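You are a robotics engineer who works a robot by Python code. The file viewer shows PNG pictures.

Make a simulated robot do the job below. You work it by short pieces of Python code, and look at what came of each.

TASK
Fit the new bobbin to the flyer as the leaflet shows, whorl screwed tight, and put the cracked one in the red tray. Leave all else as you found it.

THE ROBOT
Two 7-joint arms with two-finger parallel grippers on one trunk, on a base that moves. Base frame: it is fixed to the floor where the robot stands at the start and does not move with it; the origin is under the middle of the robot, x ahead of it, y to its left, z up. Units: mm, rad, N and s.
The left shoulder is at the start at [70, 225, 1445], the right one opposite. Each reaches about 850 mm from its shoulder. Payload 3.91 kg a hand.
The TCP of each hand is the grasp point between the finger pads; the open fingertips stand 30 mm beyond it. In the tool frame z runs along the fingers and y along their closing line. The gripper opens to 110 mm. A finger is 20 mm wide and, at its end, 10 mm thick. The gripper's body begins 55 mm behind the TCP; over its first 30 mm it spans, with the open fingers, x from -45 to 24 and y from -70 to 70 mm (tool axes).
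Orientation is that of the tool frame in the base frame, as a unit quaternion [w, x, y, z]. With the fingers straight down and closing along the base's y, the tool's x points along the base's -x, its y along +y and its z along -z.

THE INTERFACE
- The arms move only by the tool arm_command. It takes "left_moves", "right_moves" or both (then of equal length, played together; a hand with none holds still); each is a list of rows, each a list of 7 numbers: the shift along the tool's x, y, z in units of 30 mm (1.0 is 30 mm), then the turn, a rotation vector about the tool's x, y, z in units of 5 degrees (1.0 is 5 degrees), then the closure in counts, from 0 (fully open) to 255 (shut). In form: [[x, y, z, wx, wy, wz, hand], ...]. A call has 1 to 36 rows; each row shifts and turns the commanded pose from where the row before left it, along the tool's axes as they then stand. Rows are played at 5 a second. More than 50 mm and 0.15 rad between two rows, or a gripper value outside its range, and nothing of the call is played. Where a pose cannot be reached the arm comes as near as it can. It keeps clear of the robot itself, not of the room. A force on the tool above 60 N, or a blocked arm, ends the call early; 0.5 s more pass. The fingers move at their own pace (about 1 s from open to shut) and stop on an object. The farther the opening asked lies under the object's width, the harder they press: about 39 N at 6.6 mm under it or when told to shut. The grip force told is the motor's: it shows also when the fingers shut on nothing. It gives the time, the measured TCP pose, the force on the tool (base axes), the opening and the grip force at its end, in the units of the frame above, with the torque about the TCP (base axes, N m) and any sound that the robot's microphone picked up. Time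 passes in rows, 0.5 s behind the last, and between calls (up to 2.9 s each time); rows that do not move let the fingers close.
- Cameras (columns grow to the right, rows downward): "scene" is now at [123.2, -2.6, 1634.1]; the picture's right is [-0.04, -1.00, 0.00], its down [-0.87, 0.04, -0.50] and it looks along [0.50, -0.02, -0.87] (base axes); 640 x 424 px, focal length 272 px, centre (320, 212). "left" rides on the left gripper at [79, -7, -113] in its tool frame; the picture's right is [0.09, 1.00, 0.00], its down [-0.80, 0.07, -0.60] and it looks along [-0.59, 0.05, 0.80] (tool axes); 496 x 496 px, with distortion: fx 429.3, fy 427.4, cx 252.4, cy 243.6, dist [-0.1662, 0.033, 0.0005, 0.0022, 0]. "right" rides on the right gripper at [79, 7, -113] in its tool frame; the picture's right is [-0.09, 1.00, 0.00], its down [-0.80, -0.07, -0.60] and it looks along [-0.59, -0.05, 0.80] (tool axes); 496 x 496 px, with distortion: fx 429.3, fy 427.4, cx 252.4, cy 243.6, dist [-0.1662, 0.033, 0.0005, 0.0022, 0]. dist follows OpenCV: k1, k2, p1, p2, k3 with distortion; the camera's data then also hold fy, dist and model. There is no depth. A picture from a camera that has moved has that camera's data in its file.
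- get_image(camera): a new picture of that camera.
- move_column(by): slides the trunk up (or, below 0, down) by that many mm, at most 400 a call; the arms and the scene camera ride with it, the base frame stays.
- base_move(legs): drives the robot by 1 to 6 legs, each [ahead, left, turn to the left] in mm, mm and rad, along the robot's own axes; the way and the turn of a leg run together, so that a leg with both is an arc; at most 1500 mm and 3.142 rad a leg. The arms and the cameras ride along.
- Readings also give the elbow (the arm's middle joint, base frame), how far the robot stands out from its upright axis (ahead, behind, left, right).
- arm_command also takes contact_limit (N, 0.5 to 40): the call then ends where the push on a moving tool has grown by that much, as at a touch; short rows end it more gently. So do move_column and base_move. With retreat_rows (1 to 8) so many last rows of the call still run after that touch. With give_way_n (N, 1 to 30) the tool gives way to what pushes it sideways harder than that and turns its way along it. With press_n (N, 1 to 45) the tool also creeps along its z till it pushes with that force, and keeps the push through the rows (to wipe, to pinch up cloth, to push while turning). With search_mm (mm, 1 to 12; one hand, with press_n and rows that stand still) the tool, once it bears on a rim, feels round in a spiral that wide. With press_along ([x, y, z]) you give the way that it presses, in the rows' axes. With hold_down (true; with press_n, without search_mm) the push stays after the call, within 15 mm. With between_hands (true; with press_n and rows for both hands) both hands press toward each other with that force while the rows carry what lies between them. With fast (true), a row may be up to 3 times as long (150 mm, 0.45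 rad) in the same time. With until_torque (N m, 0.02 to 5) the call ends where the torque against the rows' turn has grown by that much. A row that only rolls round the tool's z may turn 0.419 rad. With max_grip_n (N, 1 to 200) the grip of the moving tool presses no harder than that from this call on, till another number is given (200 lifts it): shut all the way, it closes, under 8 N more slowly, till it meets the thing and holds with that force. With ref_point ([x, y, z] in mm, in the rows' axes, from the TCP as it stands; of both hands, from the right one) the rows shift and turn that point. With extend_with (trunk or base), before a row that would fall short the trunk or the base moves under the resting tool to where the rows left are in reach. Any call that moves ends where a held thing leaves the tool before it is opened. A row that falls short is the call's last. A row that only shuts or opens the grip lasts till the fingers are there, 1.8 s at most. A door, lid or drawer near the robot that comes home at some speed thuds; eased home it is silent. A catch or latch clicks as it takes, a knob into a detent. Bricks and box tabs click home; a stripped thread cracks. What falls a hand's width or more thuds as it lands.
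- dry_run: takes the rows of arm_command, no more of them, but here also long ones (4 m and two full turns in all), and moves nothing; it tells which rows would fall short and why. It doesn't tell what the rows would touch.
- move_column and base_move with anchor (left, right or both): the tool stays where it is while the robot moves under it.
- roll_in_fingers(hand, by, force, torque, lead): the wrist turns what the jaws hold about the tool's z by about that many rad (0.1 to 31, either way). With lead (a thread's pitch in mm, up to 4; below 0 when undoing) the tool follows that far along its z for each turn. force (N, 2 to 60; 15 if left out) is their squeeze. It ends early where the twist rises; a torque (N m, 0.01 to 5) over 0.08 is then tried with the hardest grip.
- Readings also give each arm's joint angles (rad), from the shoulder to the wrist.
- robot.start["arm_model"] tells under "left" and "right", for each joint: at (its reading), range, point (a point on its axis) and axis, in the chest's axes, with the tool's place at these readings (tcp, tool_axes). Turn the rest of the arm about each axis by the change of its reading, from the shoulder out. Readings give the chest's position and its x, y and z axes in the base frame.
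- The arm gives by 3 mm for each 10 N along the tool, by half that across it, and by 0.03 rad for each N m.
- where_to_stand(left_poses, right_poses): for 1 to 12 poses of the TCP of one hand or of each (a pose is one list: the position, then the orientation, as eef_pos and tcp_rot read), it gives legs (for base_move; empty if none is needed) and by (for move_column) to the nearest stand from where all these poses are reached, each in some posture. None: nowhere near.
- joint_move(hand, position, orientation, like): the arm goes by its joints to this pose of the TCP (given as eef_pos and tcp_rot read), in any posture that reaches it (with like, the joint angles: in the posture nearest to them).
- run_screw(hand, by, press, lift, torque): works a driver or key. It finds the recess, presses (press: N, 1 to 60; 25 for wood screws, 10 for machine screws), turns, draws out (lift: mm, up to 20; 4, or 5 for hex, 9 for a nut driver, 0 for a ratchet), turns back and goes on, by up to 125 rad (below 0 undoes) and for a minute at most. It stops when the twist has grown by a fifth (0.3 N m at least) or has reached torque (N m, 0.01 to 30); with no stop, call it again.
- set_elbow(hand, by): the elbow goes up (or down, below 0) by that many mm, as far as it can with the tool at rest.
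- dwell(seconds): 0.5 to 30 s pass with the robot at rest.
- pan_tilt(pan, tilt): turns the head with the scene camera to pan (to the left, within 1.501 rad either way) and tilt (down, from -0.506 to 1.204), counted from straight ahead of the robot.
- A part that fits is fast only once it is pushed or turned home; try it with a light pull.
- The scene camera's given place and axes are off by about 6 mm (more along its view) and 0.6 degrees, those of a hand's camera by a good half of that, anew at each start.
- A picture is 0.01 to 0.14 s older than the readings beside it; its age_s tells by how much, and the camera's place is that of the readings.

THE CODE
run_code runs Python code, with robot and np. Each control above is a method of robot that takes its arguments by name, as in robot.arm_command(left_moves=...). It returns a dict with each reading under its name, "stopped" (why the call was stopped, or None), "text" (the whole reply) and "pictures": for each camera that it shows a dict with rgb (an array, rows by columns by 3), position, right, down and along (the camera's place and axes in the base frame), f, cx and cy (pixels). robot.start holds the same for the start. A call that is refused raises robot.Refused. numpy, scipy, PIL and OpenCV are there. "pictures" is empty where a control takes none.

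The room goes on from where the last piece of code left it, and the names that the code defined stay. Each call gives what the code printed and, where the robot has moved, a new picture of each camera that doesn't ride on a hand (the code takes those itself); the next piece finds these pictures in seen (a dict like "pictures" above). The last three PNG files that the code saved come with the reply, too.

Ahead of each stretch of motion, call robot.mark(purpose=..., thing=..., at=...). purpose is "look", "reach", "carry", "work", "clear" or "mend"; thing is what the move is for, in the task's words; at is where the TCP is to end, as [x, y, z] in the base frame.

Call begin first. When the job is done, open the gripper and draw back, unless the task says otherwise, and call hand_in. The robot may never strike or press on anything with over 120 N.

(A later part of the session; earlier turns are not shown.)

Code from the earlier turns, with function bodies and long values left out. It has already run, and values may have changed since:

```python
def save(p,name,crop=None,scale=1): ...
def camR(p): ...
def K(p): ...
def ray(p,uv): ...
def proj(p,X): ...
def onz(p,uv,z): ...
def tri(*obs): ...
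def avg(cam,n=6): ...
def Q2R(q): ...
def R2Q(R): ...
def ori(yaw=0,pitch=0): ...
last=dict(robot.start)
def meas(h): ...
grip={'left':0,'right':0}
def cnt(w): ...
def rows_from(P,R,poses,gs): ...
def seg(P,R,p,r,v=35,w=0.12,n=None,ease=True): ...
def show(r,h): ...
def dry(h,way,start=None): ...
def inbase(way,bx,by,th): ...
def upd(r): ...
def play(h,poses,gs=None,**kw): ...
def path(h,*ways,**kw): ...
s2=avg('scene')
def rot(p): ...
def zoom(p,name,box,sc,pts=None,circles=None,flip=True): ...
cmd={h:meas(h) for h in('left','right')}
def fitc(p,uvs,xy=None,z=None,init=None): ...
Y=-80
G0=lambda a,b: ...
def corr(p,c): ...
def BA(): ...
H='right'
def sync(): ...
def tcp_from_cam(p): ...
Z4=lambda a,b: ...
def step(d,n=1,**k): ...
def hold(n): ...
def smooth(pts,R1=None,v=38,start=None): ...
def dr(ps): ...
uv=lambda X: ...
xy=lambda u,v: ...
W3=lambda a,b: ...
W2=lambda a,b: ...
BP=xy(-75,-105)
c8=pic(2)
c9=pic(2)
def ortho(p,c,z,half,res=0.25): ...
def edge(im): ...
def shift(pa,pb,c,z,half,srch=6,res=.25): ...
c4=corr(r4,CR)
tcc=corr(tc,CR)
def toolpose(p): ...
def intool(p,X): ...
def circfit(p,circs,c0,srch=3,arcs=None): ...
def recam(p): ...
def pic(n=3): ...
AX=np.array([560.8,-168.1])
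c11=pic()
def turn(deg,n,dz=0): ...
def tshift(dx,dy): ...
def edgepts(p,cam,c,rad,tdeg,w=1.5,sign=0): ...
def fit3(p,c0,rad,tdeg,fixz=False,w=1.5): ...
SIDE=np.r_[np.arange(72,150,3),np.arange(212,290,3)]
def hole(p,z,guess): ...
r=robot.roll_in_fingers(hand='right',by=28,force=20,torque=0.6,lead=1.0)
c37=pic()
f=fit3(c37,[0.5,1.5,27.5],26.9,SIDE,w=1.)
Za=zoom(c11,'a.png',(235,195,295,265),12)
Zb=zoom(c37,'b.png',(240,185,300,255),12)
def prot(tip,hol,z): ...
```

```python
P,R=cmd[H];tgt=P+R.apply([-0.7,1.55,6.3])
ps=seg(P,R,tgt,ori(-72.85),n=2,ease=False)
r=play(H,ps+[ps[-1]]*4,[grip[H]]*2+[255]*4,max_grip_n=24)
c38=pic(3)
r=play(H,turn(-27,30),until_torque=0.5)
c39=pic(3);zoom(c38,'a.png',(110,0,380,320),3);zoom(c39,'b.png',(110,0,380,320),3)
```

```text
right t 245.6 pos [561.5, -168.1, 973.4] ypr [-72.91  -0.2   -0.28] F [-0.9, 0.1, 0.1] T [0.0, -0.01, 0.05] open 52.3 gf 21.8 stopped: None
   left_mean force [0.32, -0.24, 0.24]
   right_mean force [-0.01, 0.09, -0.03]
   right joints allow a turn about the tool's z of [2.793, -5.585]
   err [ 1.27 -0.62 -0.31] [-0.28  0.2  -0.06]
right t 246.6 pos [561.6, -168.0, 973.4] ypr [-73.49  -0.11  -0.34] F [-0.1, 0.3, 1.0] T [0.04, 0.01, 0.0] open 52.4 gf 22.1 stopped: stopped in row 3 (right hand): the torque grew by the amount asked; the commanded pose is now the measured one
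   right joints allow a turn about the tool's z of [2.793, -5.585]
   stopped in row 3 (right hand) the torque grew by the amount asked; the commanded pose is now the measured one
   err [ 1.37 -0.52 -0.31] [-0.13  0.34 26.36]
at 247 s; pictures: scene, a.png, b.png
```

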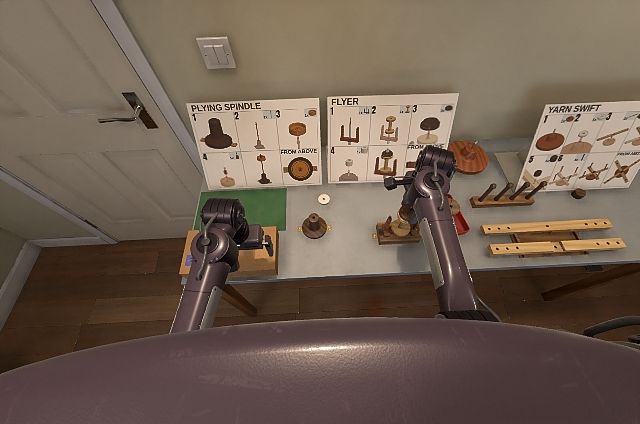

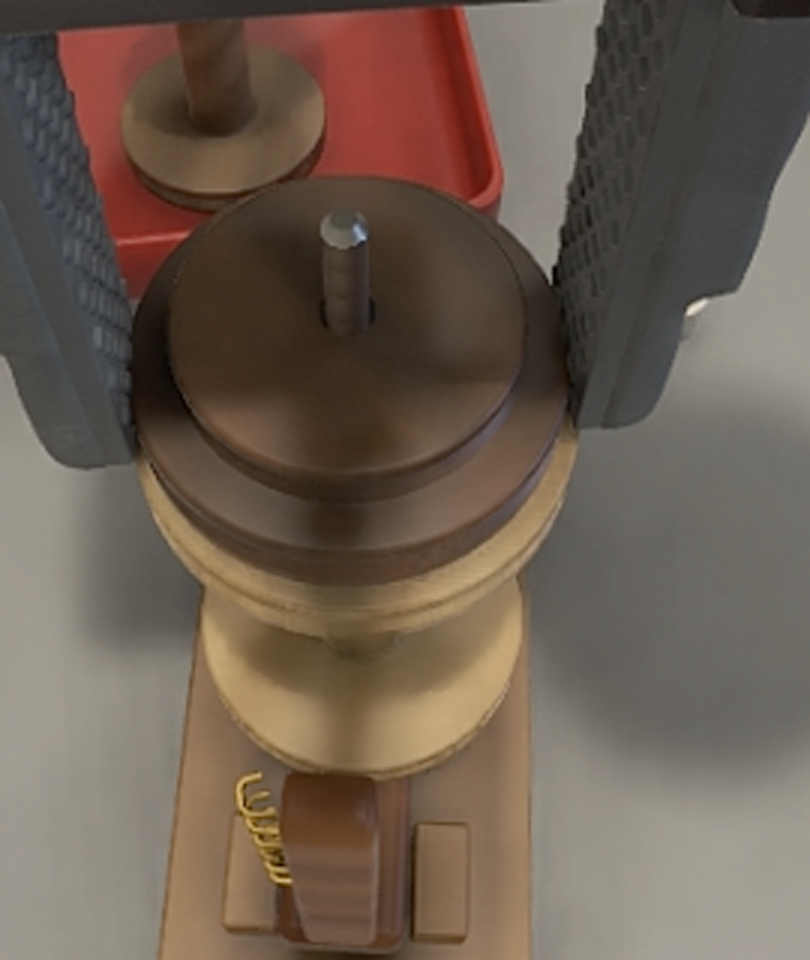

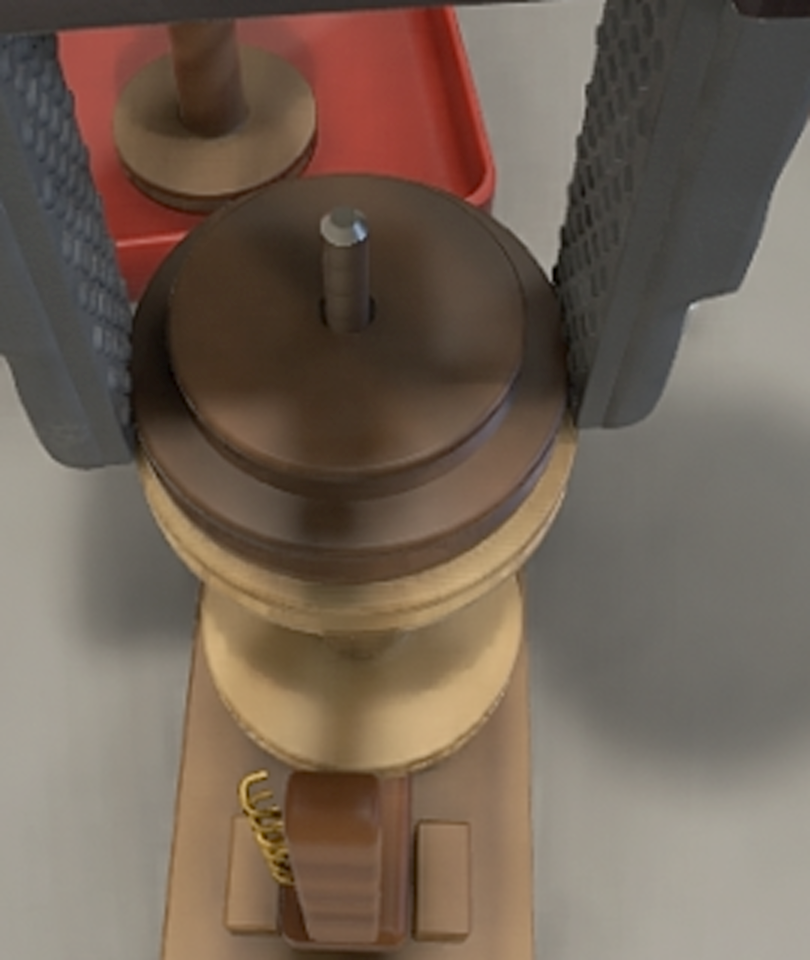

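```python
robot.mark(purpose='clear',thing='whorl',at=[*AX,1002])
P,R=cmd[H]
r=play(H,hold(2)+seg(P,R,P+[0,0,28],ori(Y),n=2,ease=False),cnt(64))
c40=pic(4);Z40=zoom(c40,'b.png',(140,0,360,260),4)
robot.mark(purpose='reach',thing='white bush',at=[*BP,832])
ps=smooth([[*xy(-6,-6),1022],[*xy(-40,-40),1022],[*xy(-72,-98),965],[*BP,900],[*BP,856]],R1=ori(Y),v=36)
r=play(H,ps,[cnt(64)]*2+[cnt(32)]*(len(ps)-2))
c41=pic(4);Z41=zoom(c41,'a.png',(150,100,340,300),4)
for n,p,c0 in (('c4',c4,[-.7,.8,19.5]),('c9',c9,[0,0,37]),('c41',c41,[0,0,42])):
    print(n,hole(p,c0[2],c0),fit3(p,c0,9.0,np.arange(90,271,6),fixz=True,w=2))
```

```text
right t 248.3 pos [561.1, -168.4, 1001.9] ypr [-80.18   0.     0.  ] F [0.3, -0.2, -0.6] T [0.0, 0.03, 0.03] open 64.2 gf 0.1 stopped: None
   right joints allow a turn about the tool's z of [2.618, -1.047]
   err [-0.5 -0.4  0.5] [-0.    0.   -0.18]
right t 250.9 pos [504.2, -281.6, 855.3] ypr [-80.02   0.18  -0.15] F [0.7, 0.4, 0.0] T [0.01, -0.04, 0.01] open 32.2 gf 0.1 stopped: None
   right joints allow a turn about the tool's z of [1.396, -6.283]
   err [-0.97  2.43 -0.7 ] [ 0.15  0.18 -0.02]
c4 [-0.3   0.84 19.5 ] (array([-0.56,  1.  , 19.5 ]), np.float64(0.05))
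c9 [-0.62 -0.9  37.  ] (array([-0.29, -0.48, 37.  ]), np.float64(0.14))
c41 [-1.81 -0.59 42.  ] (array([-1.38, -0.18, 42.  ]), np.float64(0.21))
at 251 s; pictures: scene, b.png, a.png
```

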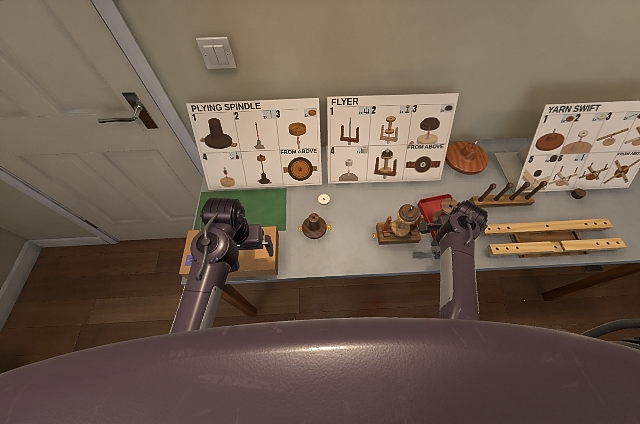

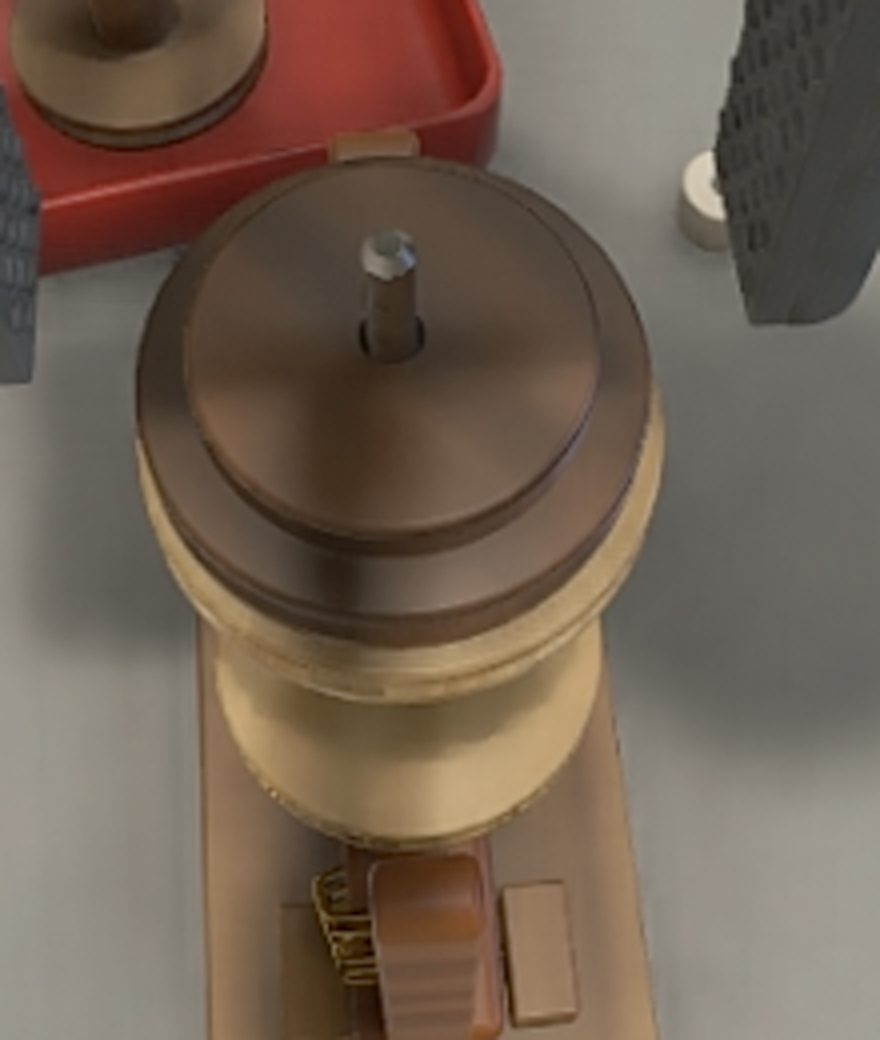

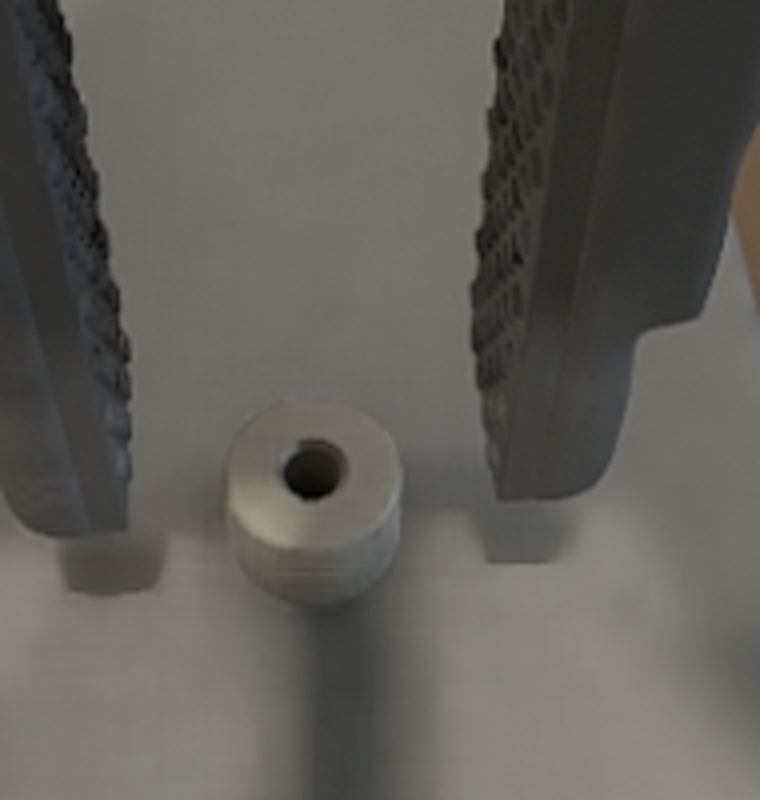

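```python
P,R=cmd[H];tgt=P+tshift(-1.1,-0.3)+[0,0,-23]
ps=path(H,(tgt,R,dict(n=3)))
r=play(H,ps+[ps[-1]]*5,[cnt(32)]*4+[255]*4,max_grip_n=20)
c42=pic(3);print('hole',hole(c42,18.5,[0,0,18.5]),'before',hole(c8,18.5,[0,0,18.5]))
zoom(c42,'b.png',(150,100,340,300),4)
if 15<last['right_opening']<19.5:
    robot.mark(purpose='carry',thing='white bush onto the spindle tip',at=[*AX,992.5])
    P=cmd[H][0]
    ps=smooth([[*P[:2],900],[*xy(-72,-98),970],[*xy(-40,-40),1024],[*xy(-10,-9),1027],[561.4,-168.6,1017]],v=36)
    r=play(H,ps)
    c43=pic(4);zoom(c43,'a.png',(140,0,360,260),4)
    NS=np.r_[np.arange(60,100,3),np.arange(260,300,3)]
    tip40=onz(c40,Z40(387,243),978.5);print('tip40',intool(c40,tip40),fit3(c40,[0,0,49.5],26.9,SIDE,w=1.5))
    for a_ in (shift(c40,c43,xy(0,22),955,8,res=.125),shift(c40,c43,xy(0,48),918,7,res=.125),shift(c40,c43,[537,-130],842,9,res=.125)): print(a_,intool(c43,tip40+np.r_[a_[0],0]))
    print('hole',hole(c43,18.5,[0,0,18.5]),fit3(c43,[0,0,18.5],9.0,np.arange(110,251,6),fixz=True,w=2))
```

```text
right t 253.5 pos [504.5, -284.6, 832.6] ypr [-80.02   0.32   0.03] F [0.5, 0.1, -0.4] T [-0.01, -0.03, 0.03] open 17.0 gf 16.9 stopped: None
   left_mean force [-0.06, -0.02, 0.01]
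   right_mean force [0.24, 0.12, 0.0]
   right joints allow a turn about the tool's z of [1.571, -6.283]
   err [-0.57  0.56 -0.4 ] [ 0.32  0.03 -0.02]
hole [ 1.51 -1.73 18.5 ] before [ 0.44 -2.03 18.5 ]
right t 256.3 pos [560.2, -168.7, 1019.5] ypr [-80.02   0.32   0.03] F [0.2, 0.7, -0.1] T [0.02, 0.01, 0.05] open 17.0 gf 17.4 stopped: None
   right joints allow a turn about the tool's z of [2.443, -1.047]
   err [-1.2 -0.1  2.5] [ 0.32  0.03 -0.02]
tip40 [ 1.18 -0.02 23.4 ] (array([ 1.18, -0.06, 49.51]), np.float64(0.04))
(array([ 0.38, -1.  ]), 0.85) [ 0.04  1.1  41.  ]
(array([ 0.25, -0.5 ]), 0.65) [ 0.55  1.06 41.  ]
(array([ 0.12, -0.75]), 0.92) [ 0.33  0.9  41.  ]
hole [ 0.82 -1.99 18.5 ] (array([ 1.7 , -0.11, 18.5 ]), np.float64(0.1))
at 256 s; pictures: scene, b.png, a.png
```

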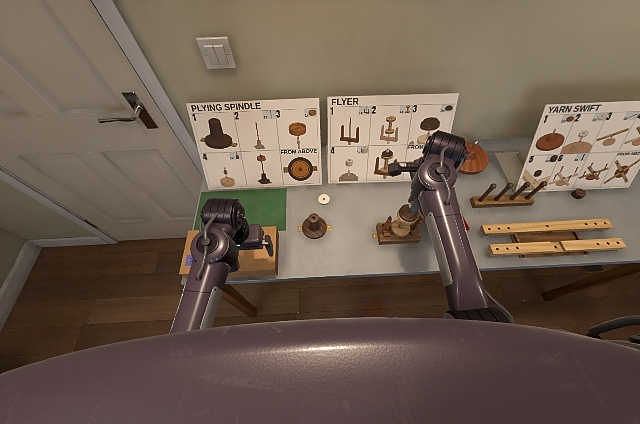

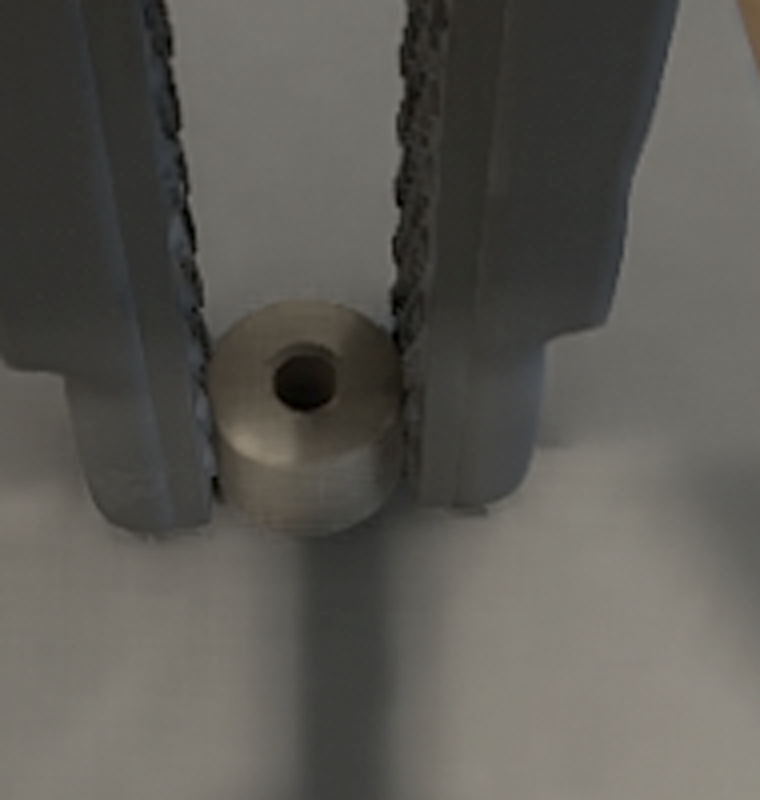

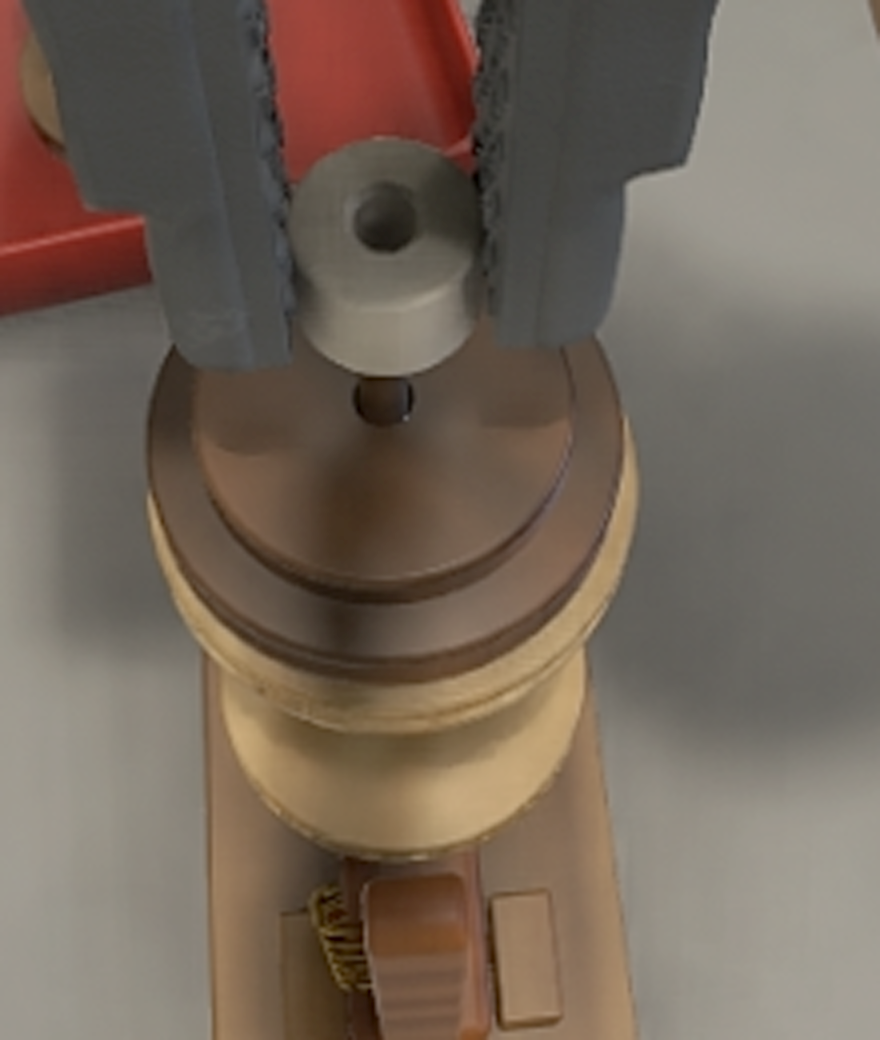

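```python
f=fit3(c43,[.5,1,66],26.9,np.r_[np.arange(72,118,2),np.arange(242,275,2)],w=1.2);print(f)
o,v=ray(tcc,Z40(383,399));zh=np.clip(f[0][2]-7,58,60);sp=o+v*(zh-o[2])/v[2]
o,v=ray(tcc,Z40(386,216));bh=o+v*(18.7-o[2])/v[2];print(sp,bh)
d=(sp-bh)[:2];print(d)
if np.abs(d).max()<2.5:
    P,R=cmd[H];p1=P+tshift(*d)+[0,0,-4];p2=p1+[0,0,-16]
    ps=[(p1,R)]+seg(p1,R,p2,R,n=6,ease=False)+seg(p2,R,p2+[0,0,-11],R,n=7,ease=False)
    r=play(H,ps,contact_limit=4)
    c44=pic(3);zoom(c44,'a.png',(150,0,340,300),3)
```

```text
(array([ 0.23,  1.07, 65.91]), np.float64(0.04))
[ 0.05  1.07 58.91] [ 1.14 -0.03 18.7 ]
[-1.1  1.1]
right t 259.3 pos [562.7, -169.8, 991.8] ypr [-80.02   0.32   0.03] F [-0.4, -0.8, 0.5] T [0.0, 0.02, -0.03] open 17.0 gf 17.5 stopped: stopped in row 12 (right hand): the force on the tool changed by as much as was asked; the commanded pose now lies on the row's line, as far along as the tool got
   right joints allow a turn about the tool's z of [2.618, -1.222]
   stopped in row 12 (right hand) the force on the tool changed by as much as was asked; the commanded pose now lies on the row's line, as far along as the tool got
   err [ 0.03 -0.31  5.8 ] [ 0.32  0.03 -0.02]
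at 259 s; pictures: scene, a.png
```

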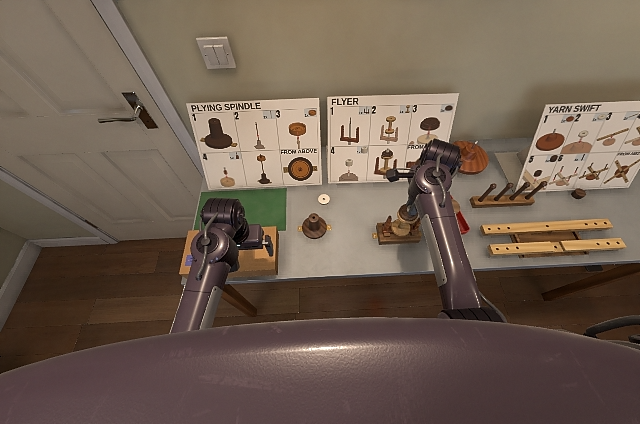

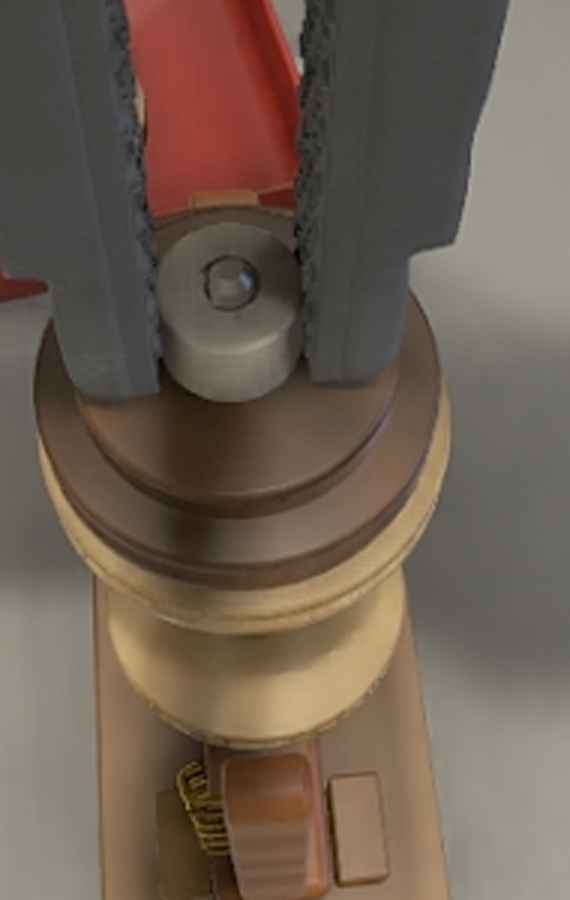

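```python
robot.mark(purpose='clear',thing='flyer',at=[453,-128,1071])
r=play(H,hold(2)+step([0,0,34],2),cnt(36))
c45=pic(3);zoom(c45,'b.png',(160,60,330,230),5)
ps=smooth([[520,-155,1060],[453,-128,1071]],R1=ori(-5,32),v=36)
t=robot.dry_run(right_moves=rows_from(*cmd[H],ps,[0]*len(ps)))['text'];print(t)
if t.startswith('every'):
    r=play(H,ps,0,max_grip_n=200)
    c46=pic(5);save(rot(c46),'a.png',(0,150,496,496),2.5)
    sF=avg('scene');d=np.abs(sF['rgb'].astype(int)-s2['rgb']).sum(2).clip(0,255).astype(np.uint8)
    save(np.vstack([sF['rgb'][80:300,160:640],np.dstack([d]*3)[80:300,160:640]]),'c.png',None,2.5)
```

```text
right t 261.0 pos [563.5, -168.9, 1028.7] ypr [-80.02   0.32   0.03] F [0.3, -0.5, -0.7] T [-0.01, 0.01, -0.02] open 35.9 gf 0.1 stopped: None
   right joints allow a turn about the tool's z of [2.443, -0.873]
   err [0.8 0.9 2.9] [0. 0. 0.]
every row is in reach
right t 264.2 pos [451.3, -125.7, 1072.2] ypr [ -4.97 -31.94  -0.13] F [-1.2, -0.5, -0.3] T [-0.02, 0.01, 0.02] open 109.5 gf 0.1 stopped: None
   right joints allow a turn about the tool's z of [3.491, -5.76]
   err [-1.7  2.3  1.2] [-0.1   0.07 -0.04]
at 264 s; pictures: scene, b.png, a.png, c.png
```

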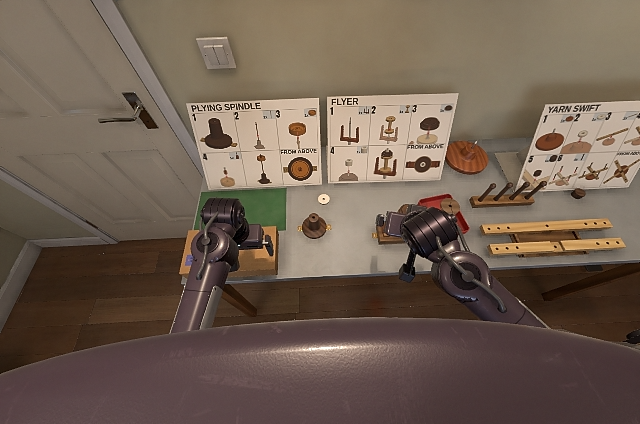

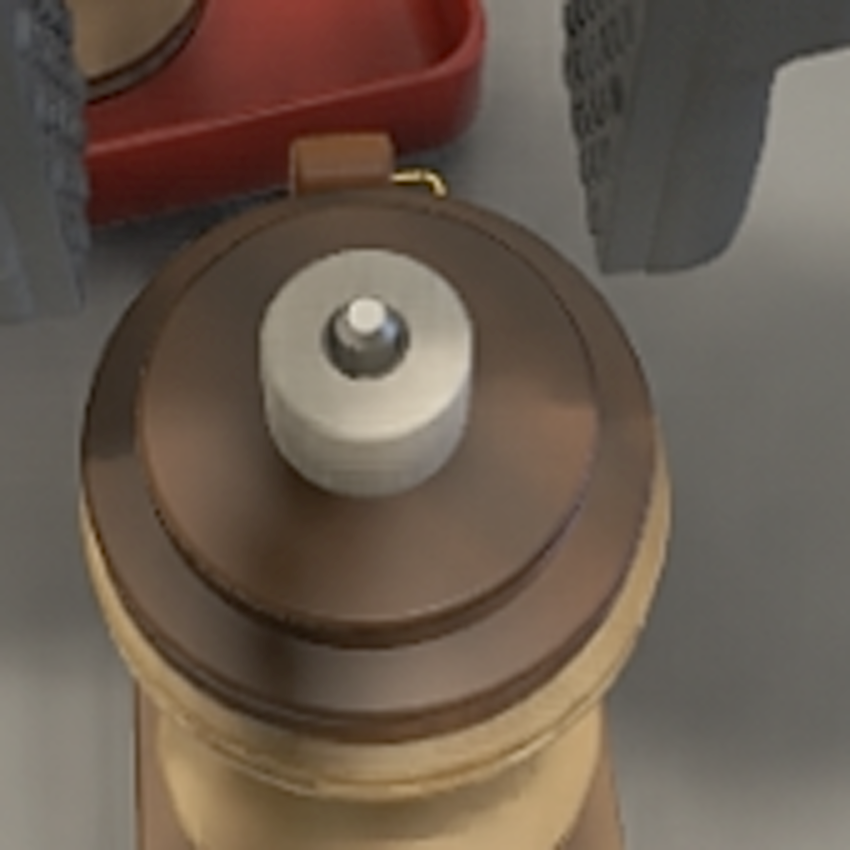

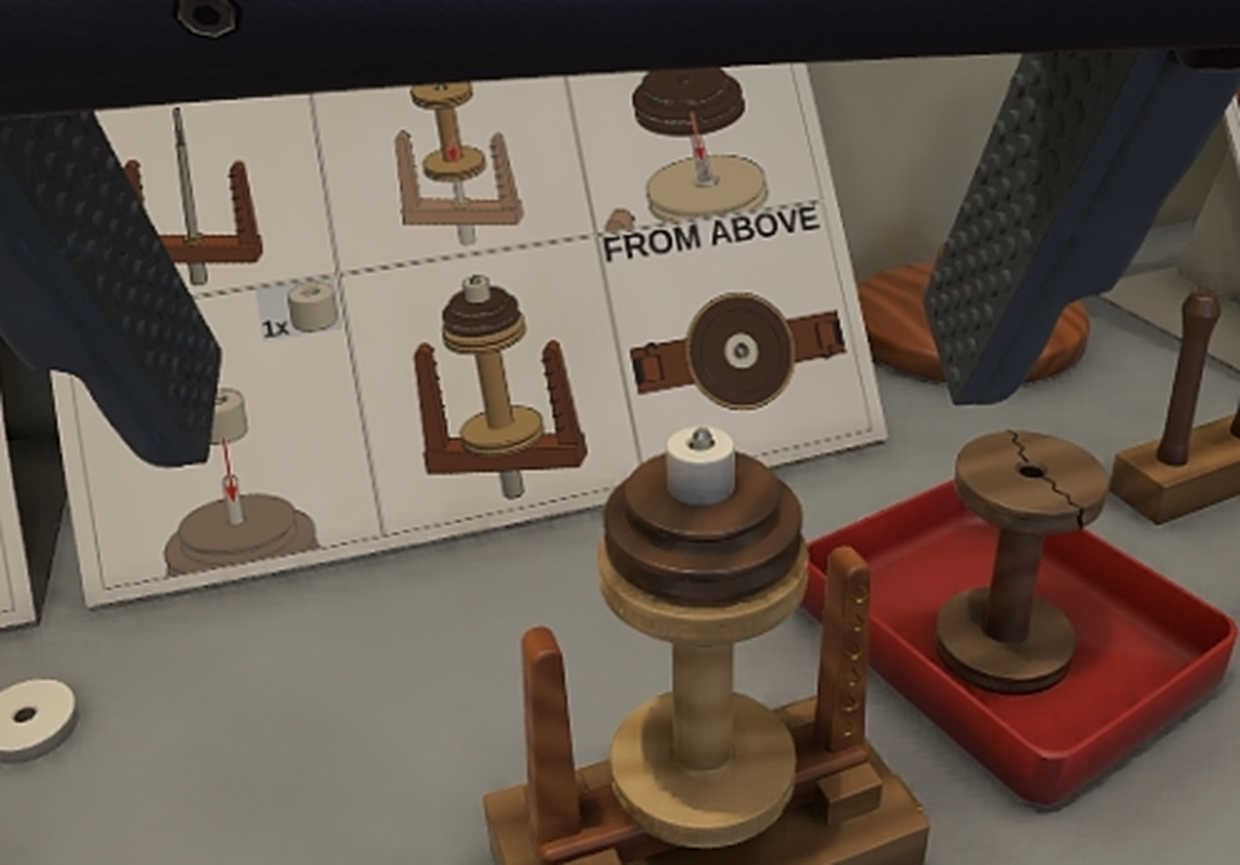

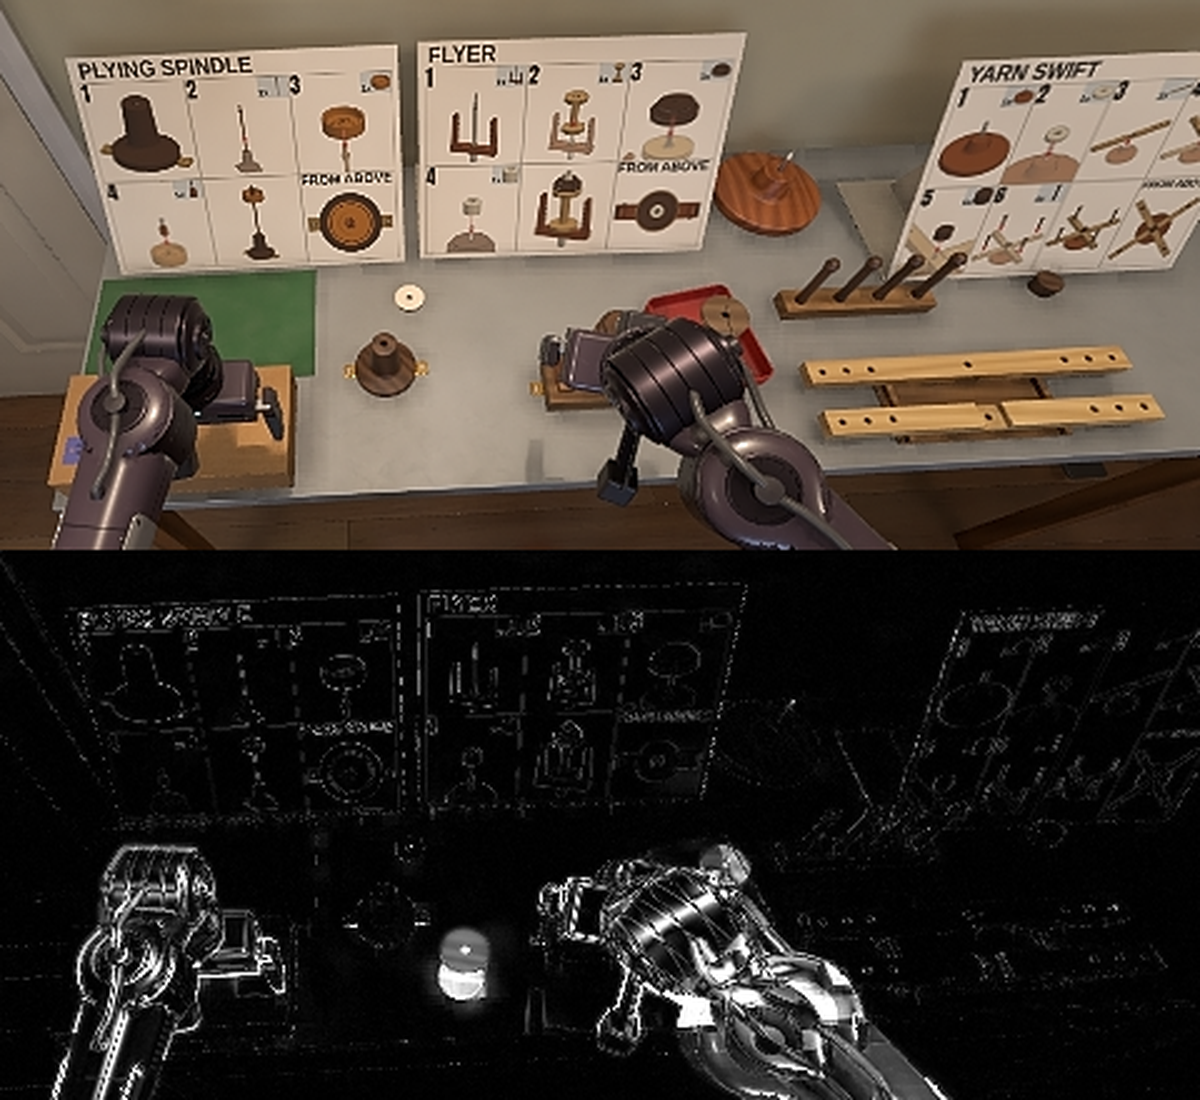

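Request:
hand_in()

```text
Handed in.
```

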